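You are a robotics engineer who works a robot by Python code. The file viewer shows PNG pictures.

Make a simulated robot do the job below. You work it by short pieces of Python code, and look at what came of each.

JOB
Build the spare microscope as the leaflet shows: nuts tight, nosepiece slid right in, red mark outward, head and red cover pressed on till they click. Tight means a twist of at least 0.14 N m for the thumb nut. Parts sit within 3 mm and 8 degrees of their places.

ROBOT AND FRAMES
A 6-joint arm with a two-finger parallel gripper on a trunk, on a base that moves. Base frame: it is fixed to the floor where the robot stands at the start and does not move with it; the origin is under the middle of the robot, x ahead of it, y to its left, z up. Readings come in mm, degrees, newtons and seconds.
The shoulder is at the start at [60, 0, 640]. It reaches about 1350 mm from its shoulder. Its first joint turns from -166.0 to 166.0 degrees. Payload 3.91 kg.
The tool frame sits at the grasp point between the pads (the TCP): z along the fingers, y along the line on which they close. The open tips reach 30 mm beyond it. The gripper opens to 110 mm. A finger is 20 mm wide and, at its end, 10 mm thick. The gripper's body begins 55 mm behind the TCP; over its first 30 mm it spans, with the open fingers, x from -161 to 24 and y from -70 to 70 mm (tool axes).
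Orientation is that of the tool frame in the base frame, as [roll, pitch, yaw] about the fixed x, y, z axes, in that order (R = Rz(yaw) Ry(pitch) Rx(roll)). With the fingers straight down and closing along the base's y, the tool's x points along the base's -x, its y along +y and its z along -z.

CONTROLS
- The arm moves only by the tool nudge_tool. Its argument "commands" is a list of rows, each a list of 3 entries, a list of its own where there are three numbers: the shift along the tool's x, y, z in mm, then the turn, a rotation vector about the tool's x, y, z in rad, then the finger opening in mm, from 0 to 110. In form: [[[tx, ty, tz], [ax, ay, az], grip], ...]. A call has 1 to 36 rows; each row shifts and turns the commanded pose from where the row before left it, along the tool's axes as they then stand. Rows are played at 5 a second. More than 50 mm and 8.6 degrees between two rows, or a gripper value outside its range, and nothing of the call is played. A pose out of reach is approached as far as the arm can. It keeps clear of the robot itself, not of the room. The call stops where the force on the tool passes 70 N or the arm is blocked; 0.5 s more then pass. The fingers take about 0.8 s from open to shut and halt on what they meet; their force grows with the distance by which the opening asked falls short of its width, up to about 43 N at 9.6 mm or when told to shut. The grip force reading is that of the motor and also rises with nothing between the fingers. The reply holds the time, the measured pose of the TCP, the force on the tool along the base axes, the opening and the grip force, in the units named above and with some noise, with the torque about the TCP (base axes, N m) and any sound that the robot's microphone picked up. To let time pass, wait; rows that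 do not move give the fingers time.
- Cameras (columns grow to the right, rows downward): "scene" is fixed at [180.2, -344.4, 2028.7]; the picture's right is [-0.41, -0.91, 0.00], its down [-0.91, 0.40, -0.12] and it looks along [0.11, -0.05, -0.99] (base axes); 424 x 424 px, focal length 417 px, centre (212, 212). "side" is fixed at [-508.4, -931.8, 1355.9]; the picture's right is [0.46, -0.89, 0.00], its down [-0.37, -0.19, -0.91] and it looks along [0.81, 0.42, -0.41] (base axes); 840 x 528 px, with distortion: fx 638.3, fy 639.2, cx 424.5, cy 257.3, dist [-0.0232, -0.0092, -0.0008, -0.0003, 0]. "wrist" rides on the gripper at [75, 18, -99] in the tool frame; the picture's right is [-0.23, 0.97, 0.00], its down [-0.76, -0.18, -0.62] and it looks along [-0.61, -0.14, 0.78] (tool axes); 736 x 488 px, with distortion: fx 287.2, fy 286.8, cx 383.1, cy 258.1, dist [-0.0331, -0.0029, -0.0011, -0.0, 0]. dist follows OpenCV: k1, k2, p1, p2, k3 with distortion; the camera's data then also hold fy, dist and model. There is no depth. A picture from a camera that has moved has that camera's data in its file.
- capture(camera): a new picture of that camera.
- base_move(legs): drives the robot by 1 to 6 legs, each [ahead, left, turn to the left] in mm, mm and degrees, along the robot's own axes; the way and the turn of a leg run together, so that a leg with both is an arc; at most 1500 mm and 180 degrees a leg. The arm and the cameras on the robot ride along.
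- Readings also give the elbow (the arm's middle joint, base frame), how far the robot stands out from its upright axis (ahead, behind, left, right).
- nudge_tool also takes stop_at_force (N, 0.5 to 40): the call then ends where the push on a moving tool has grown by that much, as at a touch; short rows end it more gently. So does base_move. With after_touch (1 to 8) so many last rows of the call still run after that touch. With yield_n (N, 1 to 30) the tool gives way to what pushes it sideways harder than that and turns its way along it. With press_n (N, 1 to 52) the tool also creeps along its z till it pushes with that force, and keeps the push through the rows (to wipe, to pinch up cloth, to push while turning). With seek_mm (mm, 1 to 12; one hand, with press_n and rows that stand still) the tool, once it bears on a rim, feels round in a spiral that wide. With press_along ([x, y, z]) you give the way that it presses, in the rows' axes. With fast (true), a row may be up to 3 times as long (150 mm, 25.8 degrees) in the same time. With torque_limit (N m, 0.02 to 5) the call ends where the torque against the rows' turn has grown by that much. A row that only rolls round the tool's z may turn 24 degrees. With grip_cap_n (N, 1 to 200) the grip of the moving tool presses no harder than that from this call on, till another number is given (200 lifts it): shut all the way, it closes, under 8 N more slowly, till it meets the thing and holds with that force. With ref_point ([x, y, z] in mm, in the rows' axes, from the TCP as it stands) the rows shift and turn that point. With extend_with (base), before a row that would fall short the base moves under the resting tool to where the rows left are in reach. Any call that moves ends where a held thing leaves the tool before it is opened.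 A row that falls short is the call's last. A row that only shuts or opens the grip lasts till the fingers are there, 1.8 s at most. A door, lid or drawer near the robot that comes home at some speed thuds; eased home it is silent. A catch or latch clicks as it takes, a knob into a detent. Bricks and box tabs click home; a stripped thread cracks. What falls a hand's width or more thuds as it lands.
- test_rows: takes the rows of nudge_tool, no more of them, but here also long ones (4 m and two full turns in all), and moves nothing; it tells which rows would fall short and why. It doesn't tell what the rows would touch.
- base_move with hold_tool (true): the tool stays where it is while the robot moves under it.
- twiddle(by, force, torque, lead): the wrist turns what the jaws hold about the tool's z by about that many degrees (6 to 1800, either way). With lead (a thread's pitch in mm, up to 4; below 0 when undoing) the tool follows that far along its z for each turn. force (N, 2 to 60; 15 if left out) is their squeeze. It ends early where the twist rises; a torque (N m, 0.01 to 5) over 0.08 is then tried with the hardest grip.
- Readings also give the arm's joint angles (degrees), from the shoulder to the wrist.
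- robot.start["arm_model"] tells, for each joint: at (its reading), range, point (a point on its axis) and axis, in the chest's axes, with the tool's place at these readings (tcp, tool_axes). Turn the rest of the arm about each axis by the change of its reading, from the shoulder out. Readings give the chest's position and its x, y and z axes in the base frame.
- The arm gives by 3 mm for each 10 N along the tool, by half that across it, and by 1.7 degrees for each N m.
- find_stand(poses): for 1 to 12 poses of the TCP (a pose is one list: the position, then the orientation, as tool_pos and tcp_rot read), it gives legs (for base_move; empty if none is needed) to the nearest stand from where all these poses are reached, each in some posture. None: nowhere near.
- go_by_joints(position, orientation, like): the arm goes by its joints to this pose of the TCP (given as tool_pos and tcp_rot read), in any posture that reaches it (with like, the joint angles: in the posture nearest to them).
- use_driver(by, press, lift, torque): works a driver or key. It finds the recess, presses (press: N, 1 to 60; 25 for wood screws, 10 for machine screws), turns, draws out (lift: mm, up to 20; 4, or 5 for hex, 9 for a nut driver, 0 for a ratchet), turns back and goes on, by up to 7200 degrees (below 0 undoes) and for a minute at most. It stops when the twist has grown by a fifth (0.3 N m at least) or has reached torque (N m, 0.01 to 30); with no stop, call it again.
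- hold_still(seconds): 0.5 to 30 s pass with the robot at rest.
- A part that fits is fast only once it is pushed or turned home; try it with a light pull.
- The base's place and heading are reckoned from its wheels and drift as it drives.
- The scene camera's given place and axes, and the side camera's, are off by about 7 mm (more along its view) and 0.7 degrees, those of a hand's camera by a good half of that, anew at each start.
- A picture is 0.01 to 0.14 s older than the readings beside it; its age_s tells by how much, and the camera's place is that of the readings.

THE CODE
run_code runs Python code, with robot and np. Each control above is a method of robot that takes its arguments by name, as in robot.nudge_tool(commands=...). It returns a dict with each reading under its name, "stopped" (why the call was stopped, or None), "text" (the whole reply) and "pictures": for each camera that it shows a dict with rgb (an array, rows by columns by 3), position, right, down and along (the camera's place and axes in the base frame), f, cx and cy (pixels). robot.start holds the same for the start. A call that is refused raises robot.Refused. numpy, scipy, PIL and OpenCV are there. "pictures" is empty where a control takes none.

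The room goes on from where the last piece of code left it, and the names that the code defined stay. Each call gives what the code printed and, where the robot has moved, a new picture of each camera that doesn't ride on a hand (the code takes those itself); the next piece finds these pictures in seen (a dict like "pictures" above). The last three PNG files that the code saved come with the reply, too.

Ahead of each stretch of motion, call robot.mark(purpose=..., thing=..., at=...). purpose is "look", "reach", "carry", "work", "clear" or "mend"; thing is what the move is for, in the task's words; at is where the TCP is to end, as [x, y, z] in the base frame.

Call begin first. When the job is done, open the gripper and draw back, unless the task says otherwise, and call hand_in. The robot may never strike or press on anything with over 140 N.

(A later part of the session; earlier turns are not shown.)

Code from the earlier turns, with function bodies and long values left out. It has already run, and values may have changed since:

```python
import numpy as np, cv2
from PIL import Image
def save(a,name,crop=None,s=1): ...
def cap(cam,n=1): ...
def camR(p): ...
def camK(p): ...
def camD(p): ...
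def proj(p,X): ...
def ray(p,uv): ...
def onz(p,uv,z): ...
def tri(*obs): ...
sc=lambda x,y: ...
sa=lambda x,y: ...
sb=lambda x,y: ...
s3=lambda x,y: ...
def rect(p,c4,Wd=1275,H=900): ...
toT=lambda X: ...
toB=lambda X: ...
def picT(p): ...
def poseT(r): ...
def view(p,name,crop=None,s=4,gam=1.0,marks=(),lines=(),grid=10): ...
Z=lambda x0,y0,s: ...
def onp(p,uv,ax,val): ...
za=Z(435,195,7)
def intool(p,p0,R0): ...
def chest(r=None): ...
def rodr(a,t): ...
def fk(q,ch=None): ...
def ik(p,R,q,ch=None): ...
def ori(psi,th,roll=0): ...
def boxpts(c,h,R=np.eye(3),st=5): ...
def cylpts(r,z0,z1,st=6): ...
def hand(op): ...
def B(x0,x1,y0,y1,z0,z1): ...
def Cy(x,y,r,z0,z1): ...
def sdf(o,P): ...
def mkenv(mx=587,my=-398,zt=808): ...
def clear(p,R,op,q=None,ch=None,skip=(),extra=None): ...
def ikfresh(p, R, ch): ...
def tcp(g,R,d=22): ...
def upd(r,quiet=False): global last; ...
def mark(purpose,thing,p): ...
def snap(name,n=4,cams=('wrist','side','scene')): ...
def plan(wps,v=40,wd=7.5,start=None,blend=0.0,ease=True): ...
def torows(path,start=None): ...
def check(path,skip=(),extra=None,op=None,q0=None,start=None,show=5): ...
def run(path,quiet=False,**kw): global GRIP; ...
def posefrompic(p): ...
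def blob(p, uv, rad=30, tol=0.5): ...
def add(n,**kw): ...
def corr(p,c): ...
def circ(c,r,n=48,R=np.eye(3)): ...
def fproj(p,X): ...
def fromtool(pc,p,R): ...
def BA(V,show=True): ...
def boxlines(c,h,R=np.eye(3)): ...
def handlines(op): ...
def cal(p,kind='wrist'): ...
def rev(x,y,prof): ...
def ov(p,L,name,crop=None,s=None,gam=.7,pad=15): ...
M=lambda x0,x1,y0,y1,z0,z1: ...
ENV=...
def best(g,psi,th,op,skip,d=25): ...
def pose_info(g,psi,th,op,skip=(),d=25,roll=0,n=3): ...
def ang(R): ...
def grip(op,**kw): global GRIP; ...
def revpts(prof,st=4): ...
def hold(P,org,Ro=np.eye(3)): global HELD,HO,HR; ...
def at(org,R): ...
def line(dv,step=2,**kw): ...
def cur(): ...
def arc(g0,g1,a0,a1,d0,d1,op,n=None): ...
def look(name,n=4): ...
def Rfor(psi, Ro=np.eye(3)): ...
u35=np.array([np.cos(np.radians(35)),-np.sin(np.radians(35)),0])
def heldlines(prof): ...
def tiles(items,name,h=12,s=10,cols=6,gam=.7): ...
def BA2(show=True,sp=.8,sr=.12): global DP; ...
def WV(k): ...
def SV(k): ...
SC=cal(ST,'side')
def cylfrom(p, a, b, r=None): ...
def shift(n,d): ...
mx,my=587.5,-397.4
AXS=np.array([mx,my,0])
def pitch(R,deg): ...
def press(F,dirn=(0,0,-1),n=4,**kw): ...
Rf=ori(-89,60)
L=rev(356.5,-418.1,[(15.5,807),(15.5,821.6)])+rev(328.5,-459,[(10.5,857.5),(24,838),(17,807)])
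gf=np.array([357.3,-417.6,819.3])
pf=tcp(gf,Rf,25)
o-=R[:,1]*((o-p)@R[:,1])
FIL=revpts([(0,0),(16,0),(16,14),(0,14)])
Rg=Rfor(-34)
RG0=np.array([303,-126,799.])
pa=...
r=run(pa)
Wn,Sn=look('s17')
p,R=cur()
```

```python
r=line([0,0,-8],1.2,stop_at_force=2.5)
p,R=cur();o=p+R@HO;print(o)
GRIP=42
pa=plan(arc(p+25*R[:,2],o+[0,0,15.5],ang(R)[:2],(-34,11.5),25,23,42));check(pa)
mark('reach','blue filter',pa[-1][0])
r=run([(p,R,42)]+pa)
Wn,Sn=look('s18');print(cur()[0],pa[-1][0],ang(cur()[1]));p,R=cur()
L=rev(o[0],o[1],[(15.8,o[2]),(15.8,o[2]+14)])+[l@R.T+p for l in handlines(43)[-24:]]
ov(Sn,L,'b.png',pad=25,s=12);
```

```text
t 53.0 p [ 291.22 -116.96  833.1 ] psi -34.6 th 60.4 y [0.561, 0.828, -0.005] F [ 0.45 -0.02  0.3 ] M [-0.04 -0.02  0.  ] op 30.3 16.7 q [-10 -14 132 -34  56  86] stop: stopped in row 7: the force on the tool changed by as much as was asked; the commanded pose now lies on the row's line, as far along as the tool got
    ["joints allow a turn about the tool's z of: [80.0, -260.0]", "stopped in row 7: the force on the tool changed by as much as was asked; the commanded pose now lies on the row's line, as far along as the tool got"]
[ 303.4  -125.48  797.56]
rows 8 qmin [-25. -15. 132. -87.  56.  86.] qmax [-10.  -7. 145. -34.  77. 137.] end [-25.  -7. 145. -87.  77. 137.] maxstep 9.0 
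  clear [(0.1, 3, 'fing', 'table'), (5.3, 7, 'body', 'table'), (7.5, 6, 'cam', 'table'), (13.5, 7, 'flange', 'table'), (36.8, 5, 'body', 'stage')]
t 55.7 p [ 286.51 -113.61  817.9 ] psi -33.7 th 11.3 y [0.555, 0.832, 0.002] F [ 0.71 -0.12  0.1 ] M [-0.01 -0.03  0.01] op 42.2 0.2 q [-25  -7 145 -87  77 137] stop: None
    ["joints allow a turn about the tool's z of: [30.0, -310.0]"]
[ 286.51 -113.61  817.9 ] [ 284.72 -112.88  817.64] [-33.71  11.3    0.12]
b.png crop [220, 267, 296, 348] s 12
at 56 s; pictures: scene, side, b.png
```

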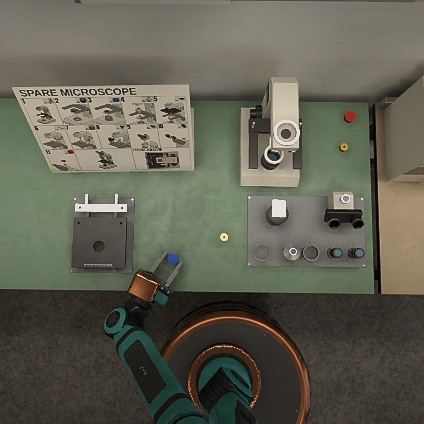

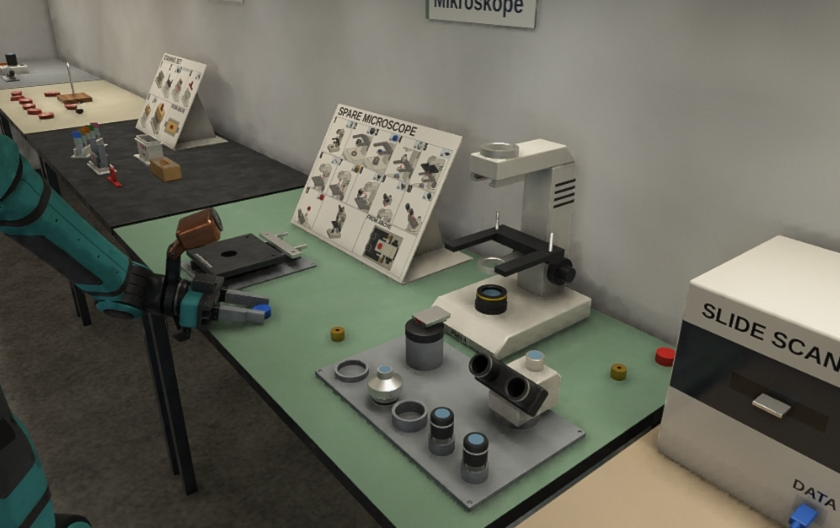

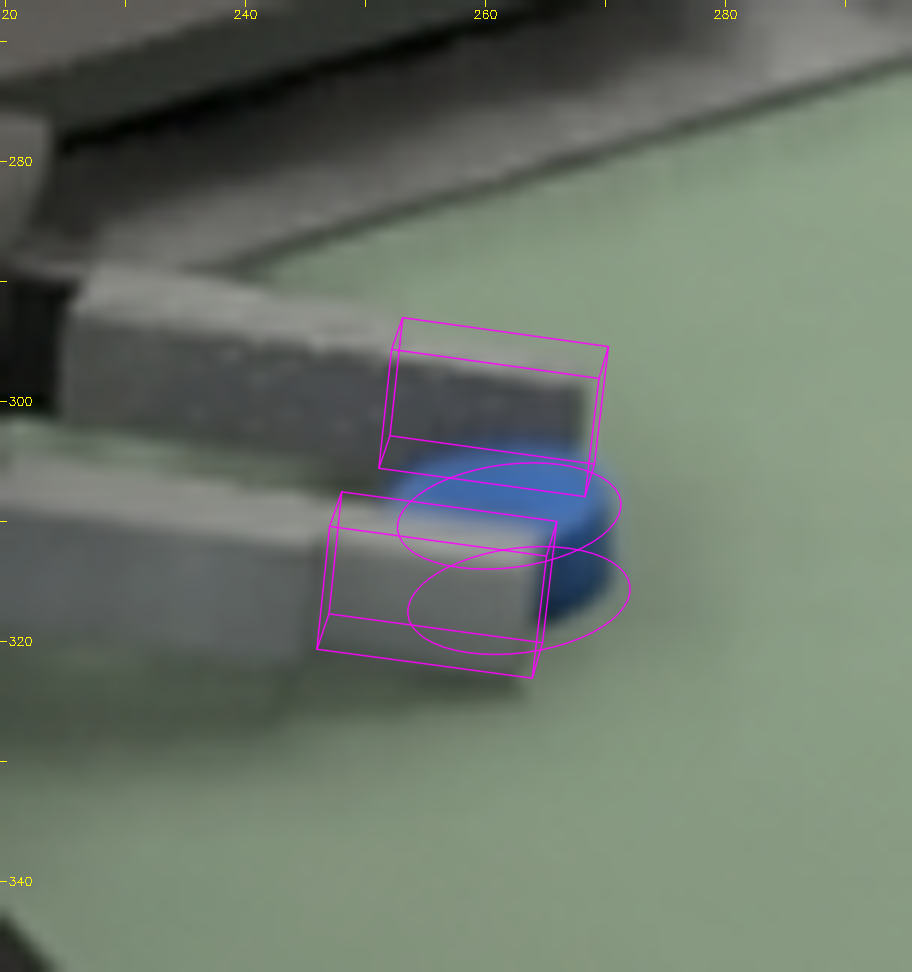

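```python
dv=R.T@(np.array([0,0,4.2])-1.0*u35)
r=upd(robot.nudge_tool(commands=[[dv.tolist(),[0,0,0],42]]));grip(0)
p,R=cur();o[2]=801.2;o-=R[:,1]*((o-p)@R[:,1]);hold(FIL,o)
Rp=Rfor(-35)
pa=plan([(at(o+[-2,0,78],R),R,0,24),(at([440,-285,892],Rp),Rp,0,45),(at(AXS-45*u35+[0,0,873],Rp),Rp,0,32)],blend=.5)
q=check(pa,extra=HELD,op=32)
mark('carry','blue filter',at(AXS+[0,0,865],Rp));r=run(pa)
Wn,Sn=look('s19');p,R=cur();print(p+R@HO)
FP=[(15.8,0),(15.8,14)]
L=heldlines(FP)+rev(mx,my,[(26.6,848.8),(25.2,868),(16.3,868)])
ov(Wn,L,'b.png',(300,110,470,240),7);ov(Sn,L,'c.png',(435,255,520,325),12);
```

```text
t 56.4 p [ 285.63 -112.15  822.1 ] psi -33.7 th 11.3 y [0.555, 0.832, 0.002] F [ 0.29 -0.64  0.8 ] M [0.07 0.04 0.01] op 42.2 0.0 q [-25  -8 145 -87  77 136] stop: None
    ["joints allow a turn about the tool's z of: [30.0, -300.0]"]
t 57.7 p [ 285.39 -112.37  822.1 ] psi -33.8 th 11.3 y [0.556, 0.831, 0.0] F [0.16 0.84 1.  ] M [ 0.    0.   -0.01] op 30.8 15.2 q [-25  -8 145 -87  77 136] stop: None
    ['mean force: [0.07, 0.26, 0.14]', "joints allow a turn about the tool's z of: [30.0, -300.0]"]
held origin in tool [16.13  0.   25.92]
rows 14 qmin [ -25.  -14.  129. -116.   44.  124.] qmax [ 20.  -1. 145. -85.  78. 136.] end [  20.   -1.  129. -116.   44.  134.] maxstep 7.0 
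  clear [(4.2, 0, 'cam', 'table'), (6.4, 0, 'held', 'table'), (6.8, 13, 'held', 'lampS'), (11.6, 0, 'fing', 'table'), (15.2, 0, 'body', 'table')]
t 61.0 p [ 531.83 -360.85  895.9 ] psi -35.3 th 11.3 y [0.578, 0.816, 0.004] F [ 0.22 -0.01  0.1 ] M [-0.04 -0.04 -0.05] op 30.8 15.0 q [  20   -2  129 -116   44  133] stop: None
    ["joints allow a turn about the tool's z of: [40.0, -300.0]"]
[ 550.04 -373.64  875.  ]
b.png crop [300, 110, 470, 240] s 7
c.png crop [435, 255, 520, 325] s 12
at 61 s; pictures: scene, side, b.png, c.png
```

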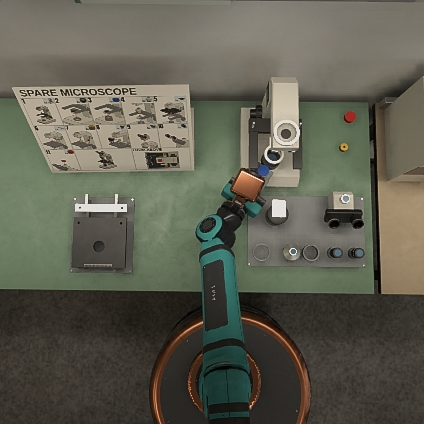

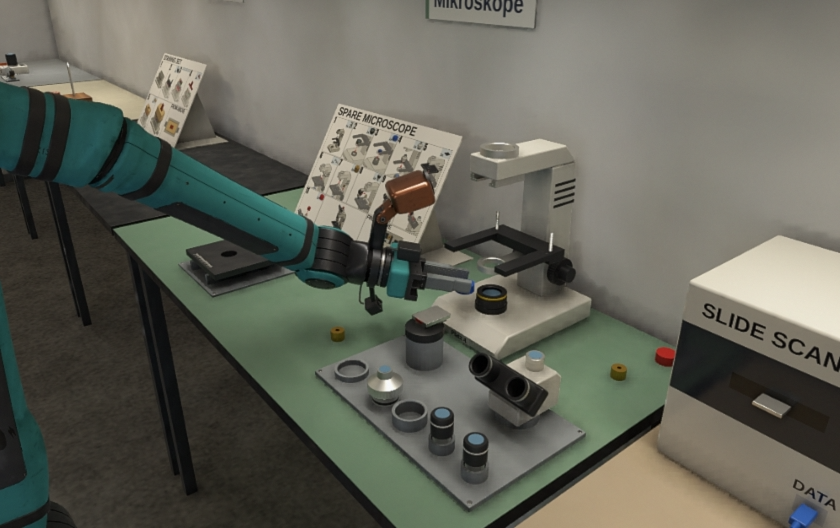

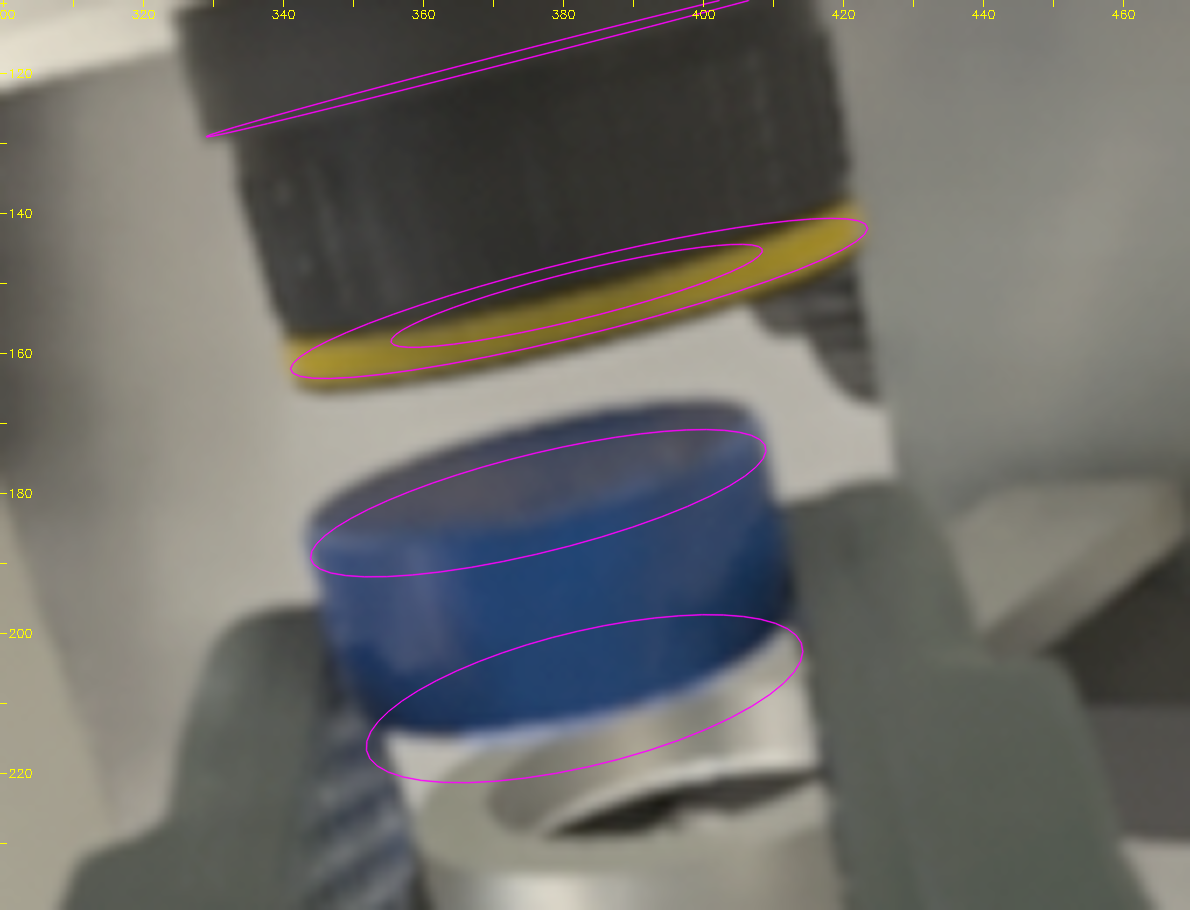

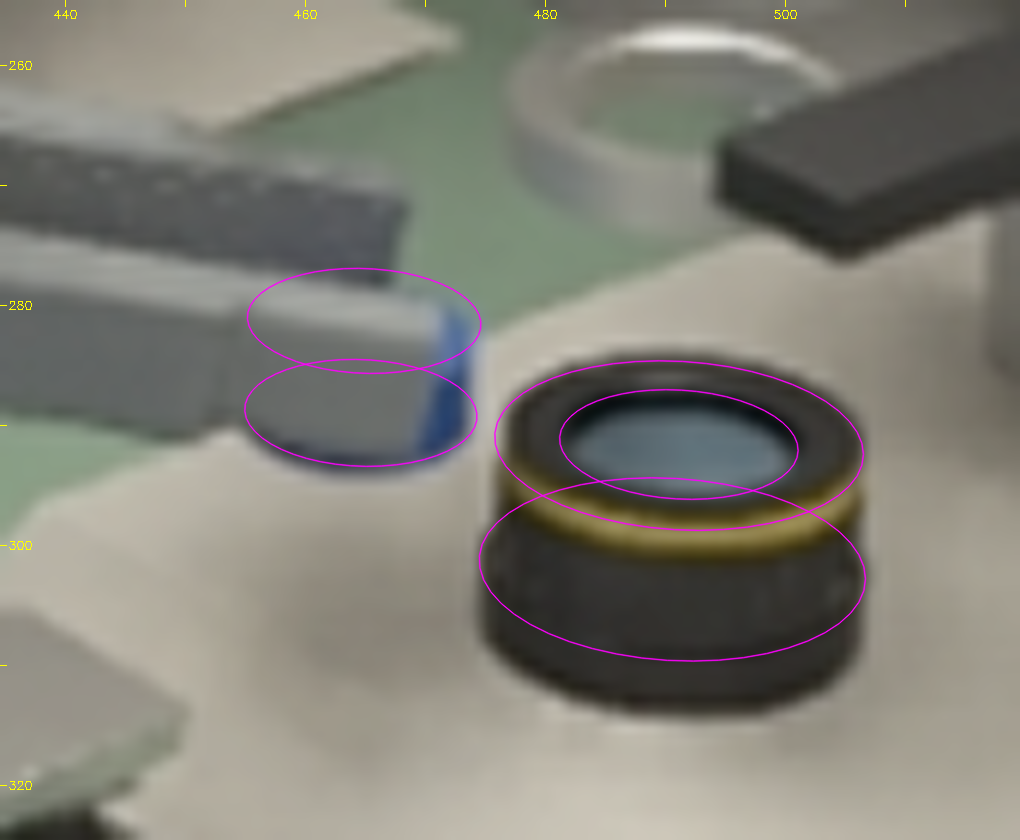

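```python
hold(FIL,p+R@HO+[0,0,-2.6]-.8*u35,R@HR);ENV['lampS']=Cy(mx,my,25.3,848.8,869.3)
pa=plan([(at(AXS+[0,0,872.3]-4*u35,Rp),Rp,0,14),(at(AXS+[0,0,871.8],Rp),Rp,0,3)]);check(pa,extra=HELD,op=32)
r=run(pa)
Wn,Sn=look('s20');p,R=cur();print(p+R@HO)
L=heldlines(FP)+rev(mx,my,[(26.6,848.8),(25,869.3),(16.3,869.3)])
ov(Wn,L,'b.png',(300,110,470,240),7);ov(Sn,L,'c.png',(455,262,520,322),14);
```

```text
held origin in tool [18.84 -0.02 25.65]
rows 6 qmin [  20.   -2.  125. -119.   42.  133.] qmax [  23.    2.  129. -116.   44.  135.] end [  23.    2.  125. -119.   42.  135.] maxstep 1.0 
  clear [(2.5, 5, 'held', 'lampS'), (4.2, 4, 'fing', 'cring'), (5.2, 5, 'blk', 'forkL'), (5.2, 5, 'body', 'forkL'), (7.4, 2, 'body', 'noseT')]
t 63.1 p [ 570.48 -384.66  892.9 ] psi -34.9 th 11.3 y [0.572, 0.82, -0.002] F [ 0.75 -0.43 -0.5 ] M [-0.04 -0.01  0.02] op 30.8 14.6 q [  22    2  126 -119   42  135] stop: None
    ["joints allow a turn about the tool's z of: [30.0, -300.0]"]
[ 588.04 -396.99  869.4 ]
b.png crop [300, 110, 470, 240] s 7
c.png crop [455, 262, 520, 322] s 14
at 63 s; pictures: scene, side, b.png, c.png
```

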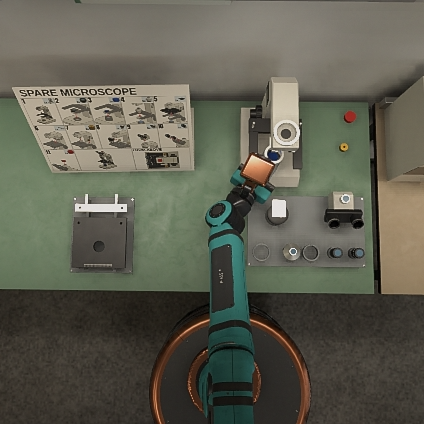

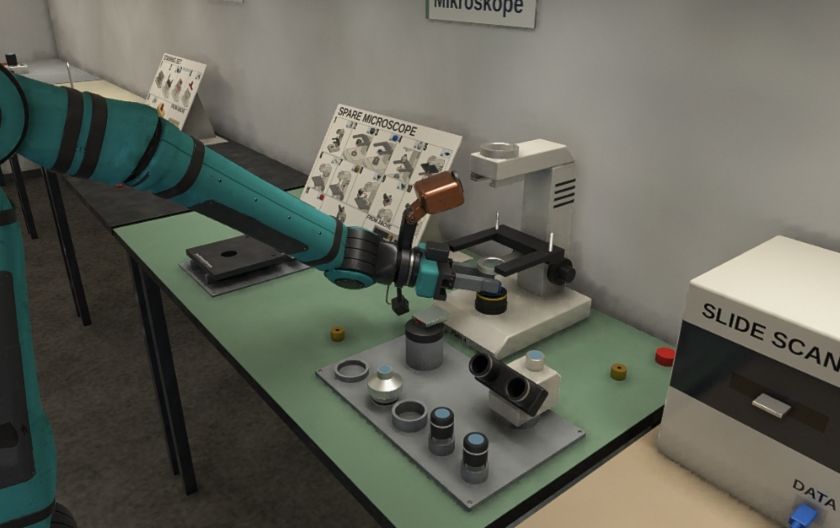

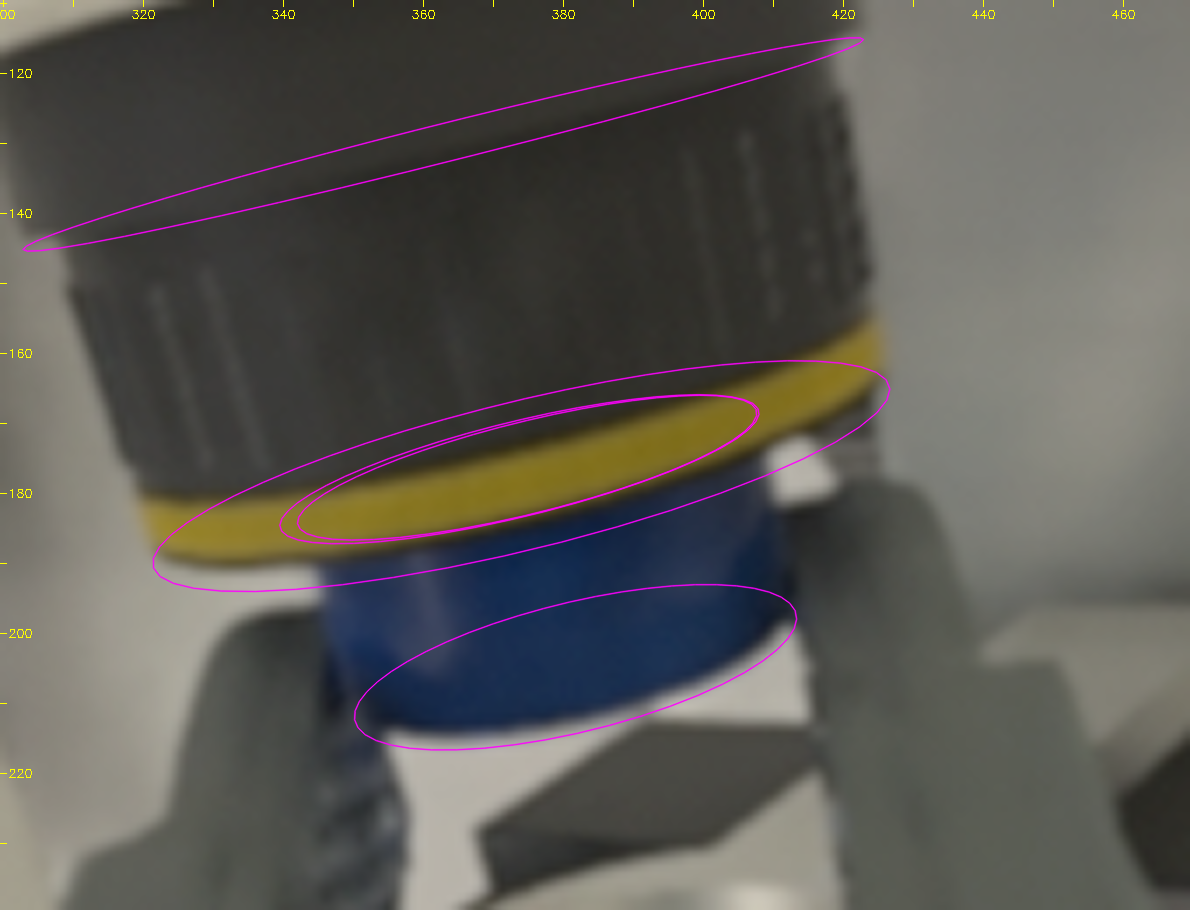

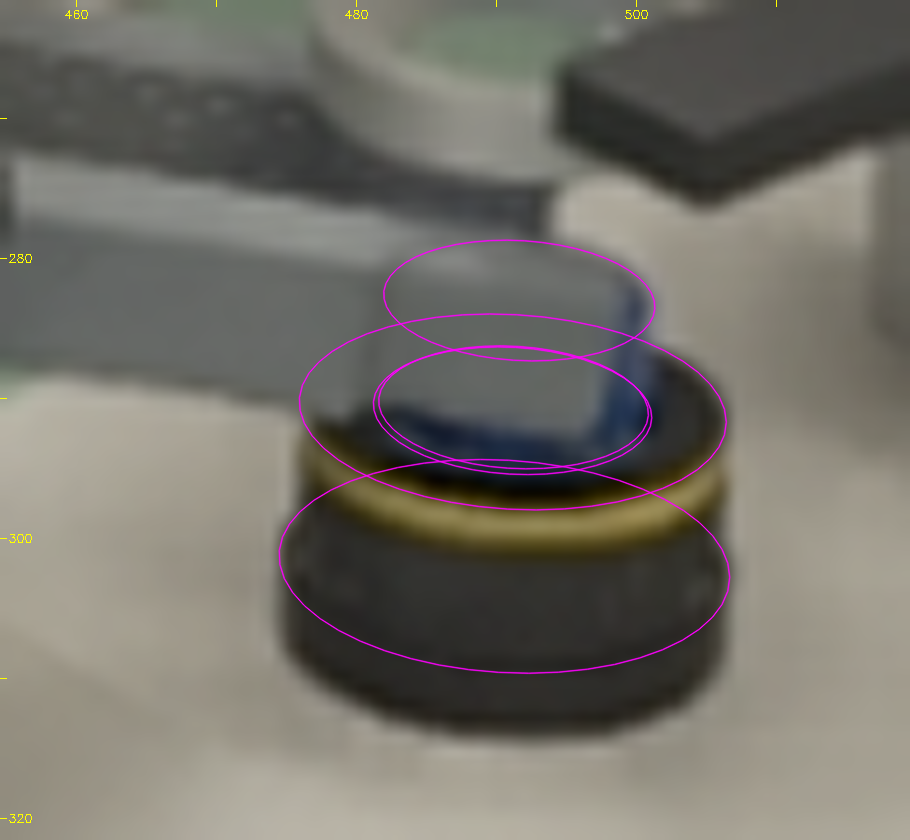

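```python
p,R=cur()
r=upd(robot.nudge_tool(commands=[[[0,-.9,0],[0,0,0],0]]+[[[0,0,0],[0,0,0],0]]*6,press_n=3,press_along=(R.T@[0,0,-1.]).tolist()))
Wn,Sn=look('s21');p,R=cur();print(p+R@HO)
L=heldlines(FP)+rev(mx,my,[(26.6,848.8),(25,868.5),(16.3,868.5)])
ov(Wn,L,'b.png',(300,110,470,240),6);ov(Sn,L,'c.png',(455,262,520,322),10);
```

```text
t 64.7 p [ 568.74 -385.89  889.8 ] psi -34.8 th 11.3 y [0.571, 0.821, -0.001] F [ 0.54  0.03 -0.6 ] M [-0.    0.01  0.03] op 30.8 15.5 q [  23    2  126 -119   42  136] stop: None
    ['mean force: [0.38, 0.21, 0.19]', "joints allow a turn about the tool's z of: [30.0, -300.0]"]
[ 586.34 -398.17  866.3 ]
b.png crop [300, 110, 470, 240] s 6
c.png crop [455, 262, 520, 322] s 10
at 65 s; pictures: scene, side, b.png, c.png
```

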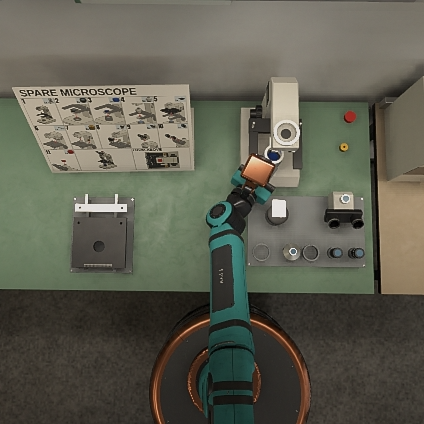

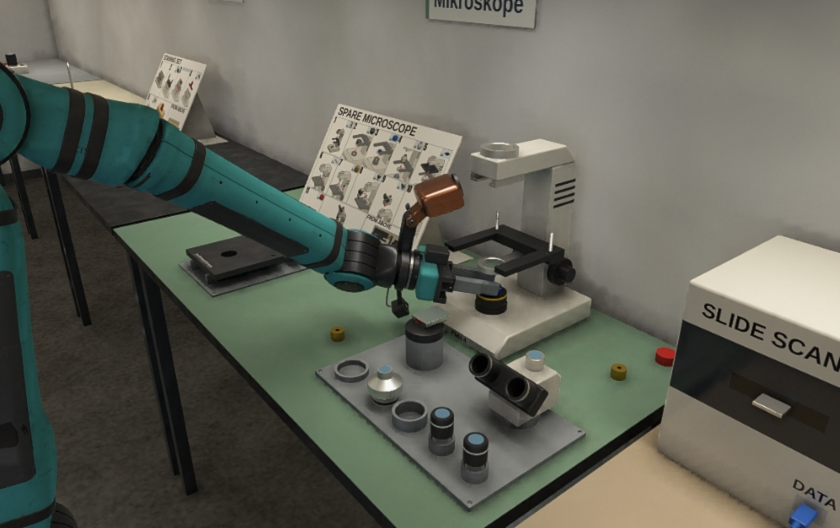

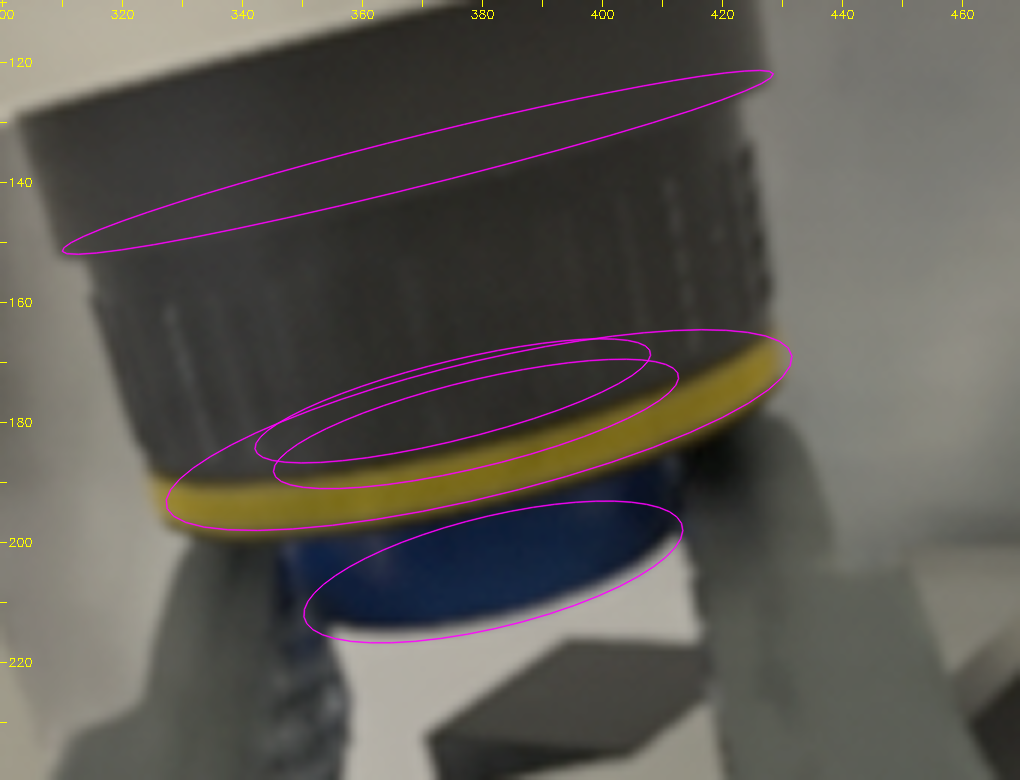

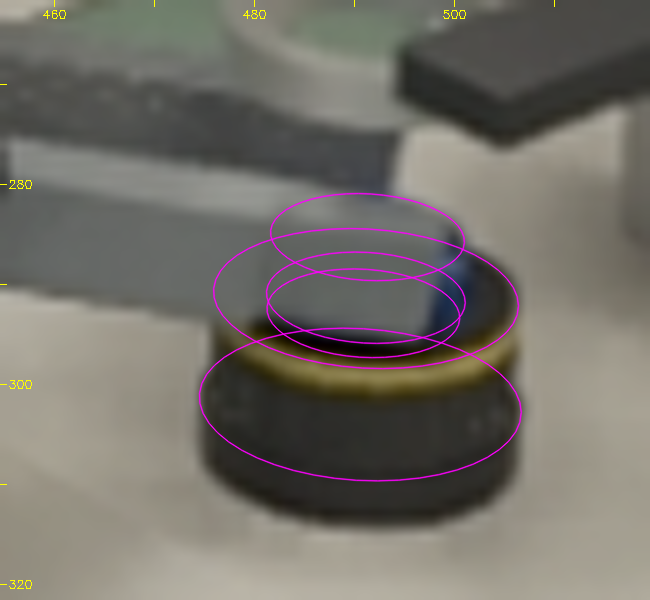

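```python
p,R=cur();GRIP=42
pa=plan([(p-28*u35+[0,0,3],R,42,14),(p-72*u35+[0,0,14],pitch(R,5),46,25)]);check(pa)
mark('clear','blue filter',pa[-1][0]);r=run([(p,R,42)]+pa)
ENV['filS']=Cy(mx,my,16,865,879)
Wn,Sn=look('s22');L=rev(mx,my,[(25,868.5),(15.8,878.5)])
a=ov(Wn,L,None,(320,110,450,210),6);b=ov(Sn,L,None,(462,268,522,318),12);Image.fromarray(np.hstack([a,b])).save('a.png')
CP=[(16,806.7),(16,820.7),(22,820.7),(22,835),(24,837),(10.5,848),(10.5,857.5)]
ov(WV('s8'),rev(330.2,-459,CP),'b.png',(0,100,110,240),7);ov(Sn,rev(330.2,-459,CP),'c.png',s=12)
print(onp(SC,za(400,481),1,my))
```

```text
rows 5 qmin [  18.   -5.  126. -119.   41.  124.] qmax [  23.    2.  129. -106.   43.  136.] end [  18.   -5.  129. -106.   41.  124.] maxstep 6.0 
  clear [(5.1, 0, 'fing', 'lampS'), (6.0, 0, 'body', 'noseT'), (8.3, 0, 'blk', 'forkL'), (10.8, 0, 'fing', 'cring'), (11.0, 0, 'body', 'forkL')]
t 66.7 p [ 510.1  -341.63  904.4 ] psi -34.9 th 16.5 y [0.572, 0.82, -0.003] F [-0.45  0.02 -0.1 ] M [-0.01 -0.02  0.  ] op 46.0 0.0 q [  17   -5  129 -105   42  124] stop: None
    ["joints allow a turn about the tool's z of: [40.0, -290.0]"]
b.png crop [0, 100, 110, 240] s 7
c.png crop [352, 349, 417, 421] s 12
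[ 585.5  -397.4   919.65]
at 67 s; pictures: scene, side, a.png, b.png, c.png
```

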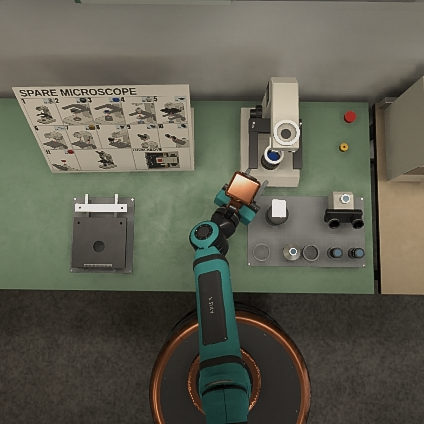

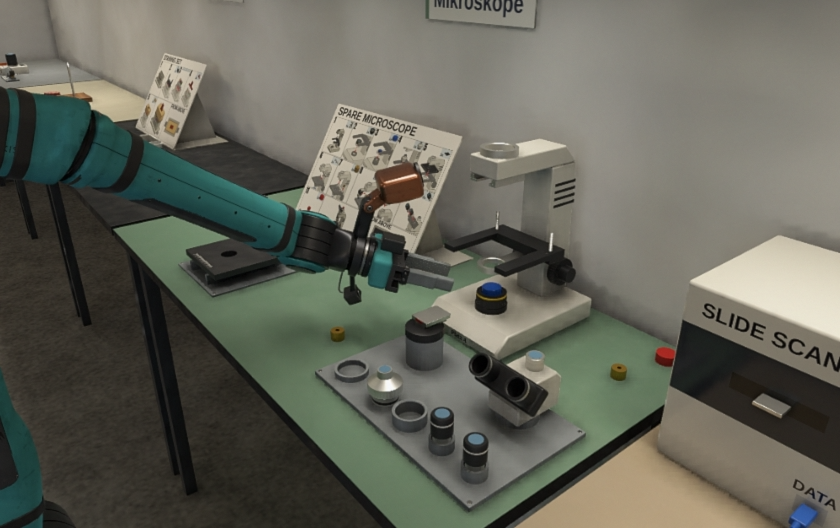

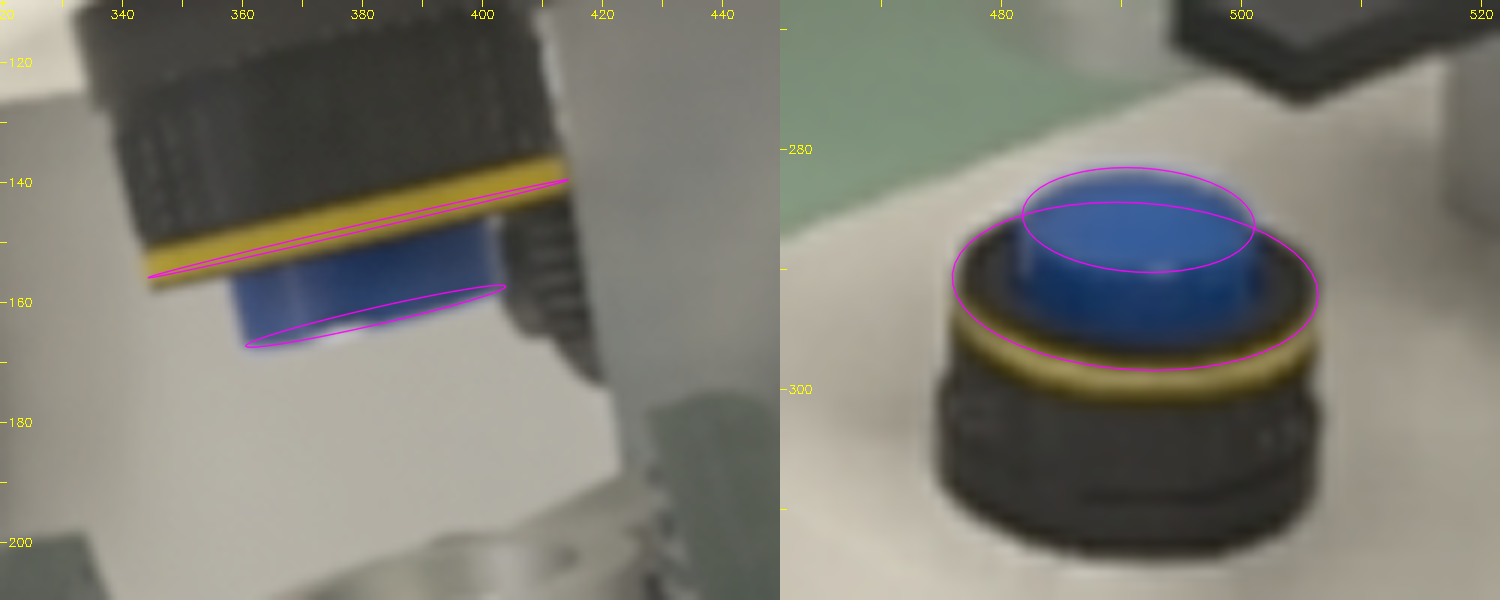

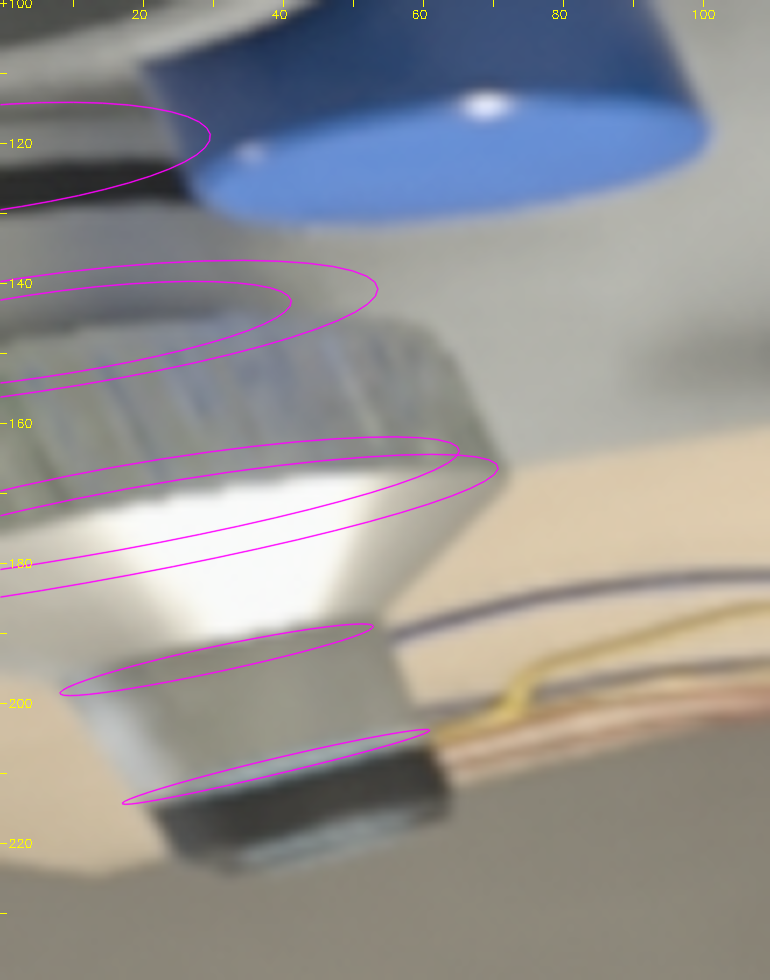

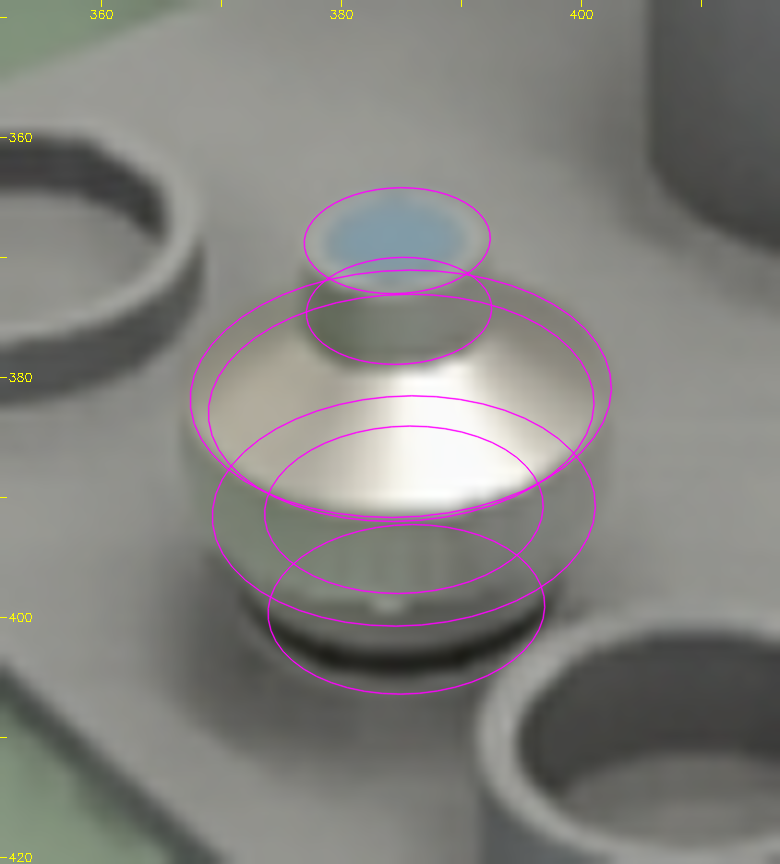

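```python
ENV['cond']=Cy(330,-458.7,24,807,838);ENV['condC']=Cy(330,-458.7,17,807,843);ENV['condT']=Cy(330,-458.7,10.5,807,857.5)
for th in(16,19):
    for psi in(-55,-65): pose_info((330,-458.7,860),psi,th,32,[],22,n=4)
    for psi in(-35,-50):
        pose_info((mx,my,976),psi,th,21,[],22,n=3);pose_info((mx,my,953.5),psi,th,32,[],22,n=3)
```

```text
-55 16 [[23, -17, 145, -98, 53, 125], [23, -17, 145, 82, -53, -55]] [(0.4, 'cam', 'table'), (5.2, 'fing', 'condC'), (5.5, 'fing', 'condT'), (10.2, 'fing', 'cond')]
-65 16 [[21, -14, 142, -90, 64, 125], [21, -14, 142, 90, -64, -55]] [(0.4, 'cam', 'table'), (5.2, 'fing', 'condC'), (5.5, 'fing', 'condT'), (6.1, 'cam', 'tray')]
-35 16 [[23, -3, 118, -99, 35, 112], [23, -3, 118, 81, -35, -68]] [(15.9, 'copper', 'topring'), (18.9, 'copper', 'over'), (25.8, 'coplens', 'topring')]
-35 16 [[23, -2, 120, -102, 36, 116], [23, -2, 120, 78, -36, -64]] [(1.2, 'copper', 'over'), (8.2, 'fing', 'forkL'), (9.2, 'coplens', 'over')]
-50 16 [[19, 1, 114, -89, 52, 110], [19, 1, 114, 91, -52, -70]] [(16.0, 'copper', 'topring'), (18.9, 'copper', 'over'), (25.8, 'coplens', 'topring')]
-50 16 [[19, 2, 116, -91, 52, 113], [19, 2, 116, 89, -52, -67]] [(1.0, 'copper', 'over'), (7.8, 'fing', 'forkL'), (9.1, 'body', 'forkL')]
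-55 19 [[24, -18, 144, -94, 51, 121], [24, -18, 144, 86, -51, -59]] [(4.9, 'fing', 'condC'), (5.5, 'fing', 'condT'), (8.7, 'cam', 'table'), (9.9, 'fing', 'cond')]
-65 19 [[21, -14, 141, -87, 62, 122], [21, -14, 141, 93, -62, -58]] [(4.9, 'fing', 'condC'), (5.5, 'fing', 'condT'), (8.7, 'cam', 'table'), (9.9, 'fing', 'cond')]
-35 19 [[23, -3, 117, -92, 34, 106], [23, -3, 117, 88, -34, -74]] [(11.4, 'copper', 'topring'), (20.1, 'copper', 'over'), (22.2, 'coplens', 'topring')]
-35 19 [[23, -2, 119, -95, 34, 110], [23, -2, 119, 85, -34, -70]] [(-1.3, 'copper', 'over'), (6.9, 'copper', 'topring'), (8.3, 'coplens', 'over')]
-50 19 [[19, 1, 113, -84, 51, 106], [19, 1, 113, 96, -51, -74]] [(11.4, 'copper', 'topring'), (20.1, 'copper', 'over'), (22.2, 'coplens', 'topring')]
-50 19 [[19, 2, 115, -86, 51, 109], [19, 2, 115, 94, -51, -71]] [(-1.8, 'copper', 'over'), (6.9, 'copper', 'topring'), (9.0, 'coplens', 'over')]
at 67 s; pictures: none, as the robot has not moved
```

```python
for psi in(-80,-88):
    pose_info((mx,my,976),psi,18,21,[],23,n=3);pose_info((mx,my,953.5),psi,18,32,[],23,n=4)
Rc=ori(-58,18);gc=np.array([330,-458.7,860.]);pc=tcp(gc,Rc,23);uc=np.array([np.cos(np.radians(58)),-np.sin(np.radians(58)),0])
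p,R=cur()
pa=plan([([430,-325,915],ori(-48,17),40,35),(pc-42*uc+[0,0,10],Rc,34,35)],blend=1);check(pa)
mark('reach','condenser',pc);run(pa)
Wn,Sn=look('s23')
CP=[(17.5,0),(17.5,19.5),(24,19.5),(24,31),(10.5,41.5),(10.5,51)]
L=rev(330,-458.7,[(a,b+806.7) for a,b in CP])
ov(Wn,L,'a.png',pad=25);ov(Sn,L,'b.png',pad=20,s=8);
```

```text
-80 18 [[16, 11, 101, -74, 82, 111], [16, 11, 101, 106, -82, -69]] [(13.6, 'copper', 'topring'), (21.5, 'copper', 'over'), (24.1, 'coplens', 'topring')]
-80 18 [[16, 12, 103, -74, 81, 113], [16, 12, 103, 106, -81, -67]] [(5.4, 'copper', 'over'), (10.4, 'copper', 'topring'), (11.0, 'fing', 'forkL'), (13.7, 'body', 'forkL')]
-88 18 [[16, 14, 98, -71, 89, 112], [16, 14, 98, 109, -89, -68]] [(13.6, 'copper', 'topring'), (22.8, 'copper', 'over'), (24.1, 'coplens', 'topring')]
-88 18 [[16, 14, 99, -71, 88, 115], [16, 14, 99, 109, -88, -65]] [(9.3, 'copper', 'over'), (10.5, 'copper', 'topring'), (12.2, 'fing', 'forkL'), (14.5, 'coplens', 'topring')]
rows 8 qmin [  11.  -20.  129. -105.   42.  119.] qmax [ 17.  -5. 144. -87.  61. 124.] end [ 16. -20. 144. -87.  61. 120.] maxstep 7.0 
  clear [(16.2, 7, 'cam', 'table'), (22.4, 1, 'fing', 'noseT'), (26.4, 0, 'fing', 'forkL'), (26.7, 3, 'fing', 'nose'), (26.9, 7, 'fing', 'cond')]
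t 69.5 p [ 294.9 -408.6  874.1] psi -58.1 th 17.6 y [0.849, 0.528, 0.002] F [ 0.14  0.17 -0.5 ] M [-0.02 -0.01  0.01] op 32.9 0.0 q [ 17 -20 145 -88  60 121] stop: None
    ["joints allow a turn about the tool's z of: [50.0, -290.0]"]
a.png crop [312, 56, 447, 211] s 6
b.png crop [347, 343, 422, 426] s 8
at 70 s; pictures: scene, side, a.png, b.png
```

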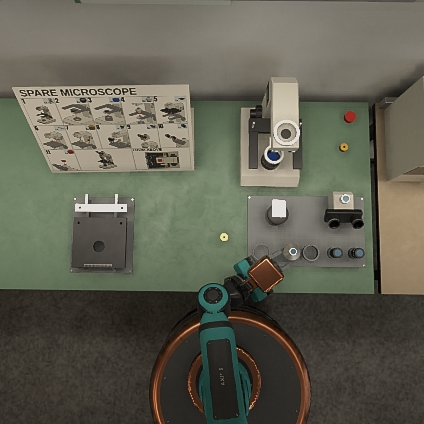

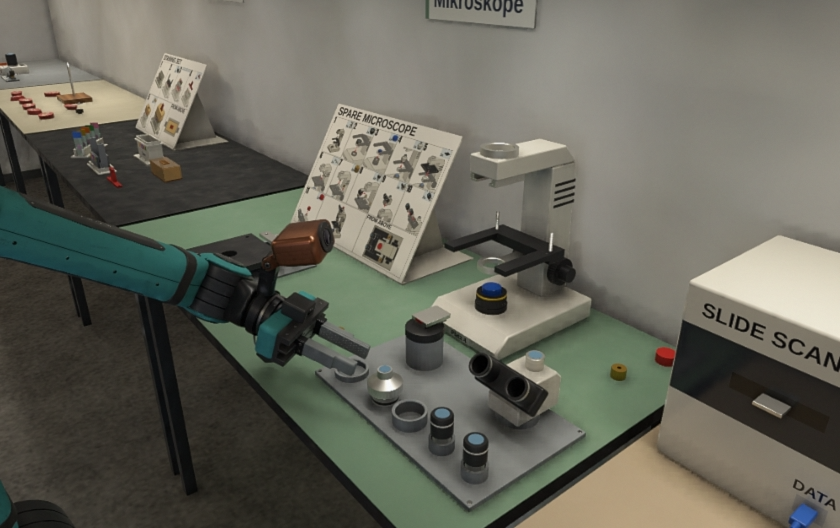

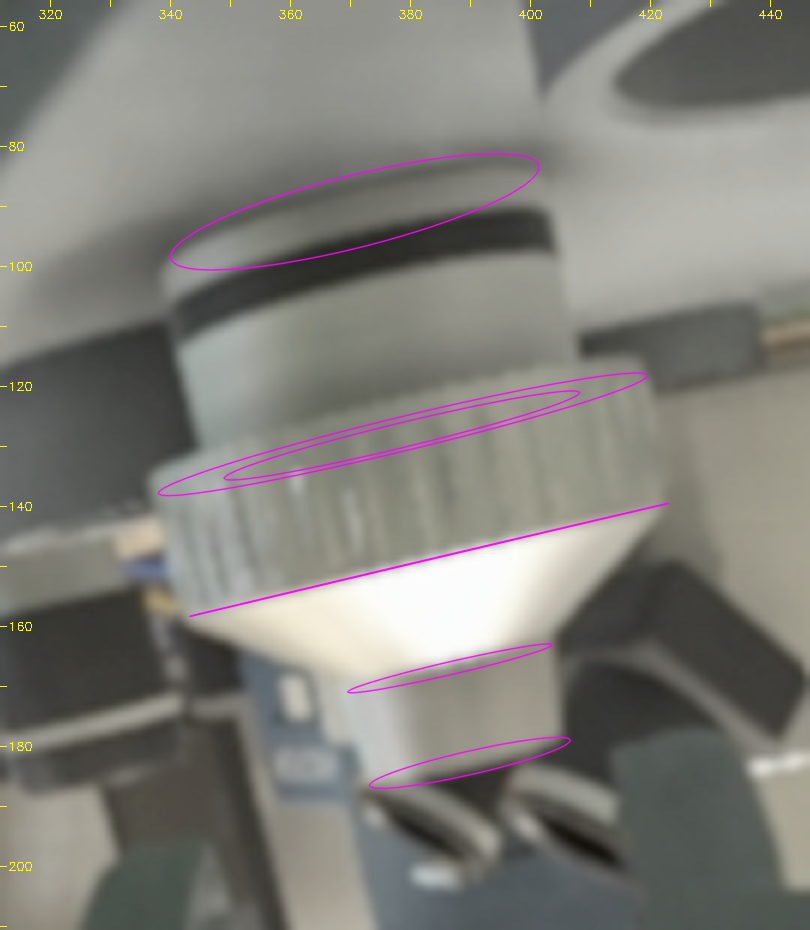

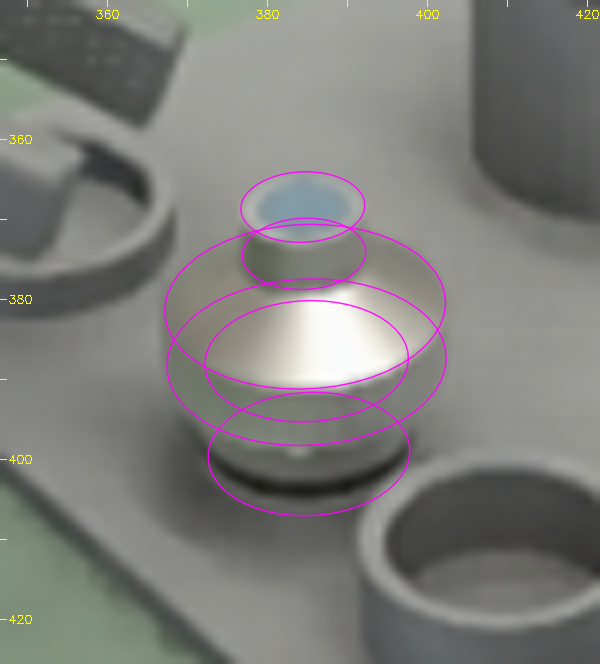

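```python
gc=np.array([329.5,-458.8,859.5]);pc=tcp(gc,Rc,22)
pa=plan([(pc-5*uc+[0,0,.5],Rc,34,15),(pc,Rc,34,3.5)]);check(pa);r=run(pa);print(pc)
if np.linalg.norm(r['ft_force'])<4: grip(0,grip_cap_n=32)
Wn,Sn=look('s24');p,R=cur();o=np.array([329.5,-458.8,806.7]);o-=R[:,1]*((o-p)@R[:,1])
CP=[(18,0),(18,18),(24.3,18),(24.3,31),(10.5,41.5),(10.5,51)];COND=revpts([(0,0)]+CP);hold(COND,o)
for n in('cond','condC','condT'):del ENV[n]
ov(Wn,heldlines(CP),'a.png',pad=30,s=5)
Rp=Rfor(-86);u86=np.array([np.cos(np.radians(86)),-np.sin(np.radians(86)),0])
pa=plan([(at(o+[0,6,45],R),R,0,18),(at([400,-385,915],Rfor(-70)),Rfor(-70),0,40),(at(AXS+[-58,0,927],Rp),Rp,0,35)],blend=.8);q=check(pa,extra=HELD,op=21)
check(plan([(at(AXS+[0,0,923],Rp),Rp,0,10)],start=pa[-1][:2]),extra=HELD,op=21,q0=q,start=pa[-1][:2],show=8);
```

```text
rows 5 qmin [ 17. -20. 143. -93.  55. 121.] qmax [ 23. -17. 145. -88.  60. 123.] end [ 23. -17. 143. -93.  55. 123.] maxstep 2.0 
  clear [(4.5, 4, 'fing', 'condC'), (5.4, 4, 'cam', 'table'), (6.0, 2, 'fing', 'condT'), (9.5, 4, 'fing', 'cond'), (13.2, 4, 'cam', 'tray')]
t 70.9 p [ 319.99 -441.01  865.3 ] psi -58.1 th 18.3 y [0.849, 0.529, -0.002] F [ 0.45 -0.02 -0.4 ] M [-0.01 -0.03  0.02] op 32.9 0.2 q [ 22 -17 143 -92  55 122] stop: None
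    ["joints allow a turn about the tool's z of: [50.0, -290.0]"]
[ 318.41 -441.06  866.3 ]
t 72.5 p [ 319.62 -441.4   866.5 ] psi -58.2 th 18.1 y [0.85, 0.528, -0.004] F [ 0.61 -0.38  0.4 ] M [-0.04  0.01  0.  ] op 20.6 25.0 q [ 22 -17 143 -92  56 122] stop: None
    ['mean force: [0.03, -0.32, 0.23]', "joints allow a turn about the tool's z of: [50.0, -290.0]"]
held origin in tool [50.63 -0.   37.58]
a.png crop [284, 53, 454, 246] s 5
rows 11 qmin [ 12. -19. 105. -92.  55. 113.] qmax [ 23.   8. 143. -71.  88. 122.] end [ 15.   8. 105. -71.  88. 113.] maxstep 6.0 
  clear [(3.9, 0, 'held', 'tray'), (10.0, 0, 'cam', 'table'), (10.4, 0, 'held', 'table'), (11.4, 0, 'held', 'h2'), (16.4, 0, 'cam', 'tray')]
rows 7 qmin [ 15.   8.  99. -71.  87. 112.] qmax [ 16.  13. 105. -71.  88. 113.] end [ 16.  13.  99. -71.  87. 112.] maxstep 1.0 
  clear [(3.7, 6, 'held', 'cring'), (4.2, 6, 'held', 'cbr'), (11.8, 6, 'copper', 'topring'), (21.6, 6, 'copper', 'over'), (22.6, 6, 'coplens', 'topring'), (23.1, 1, 'held', 'forkL'), (23.3, 1, 'held', 'forkR'), (25.4, 6, 'body', 'studL')]
at 73 s; pictures: scene, side, a.png
```

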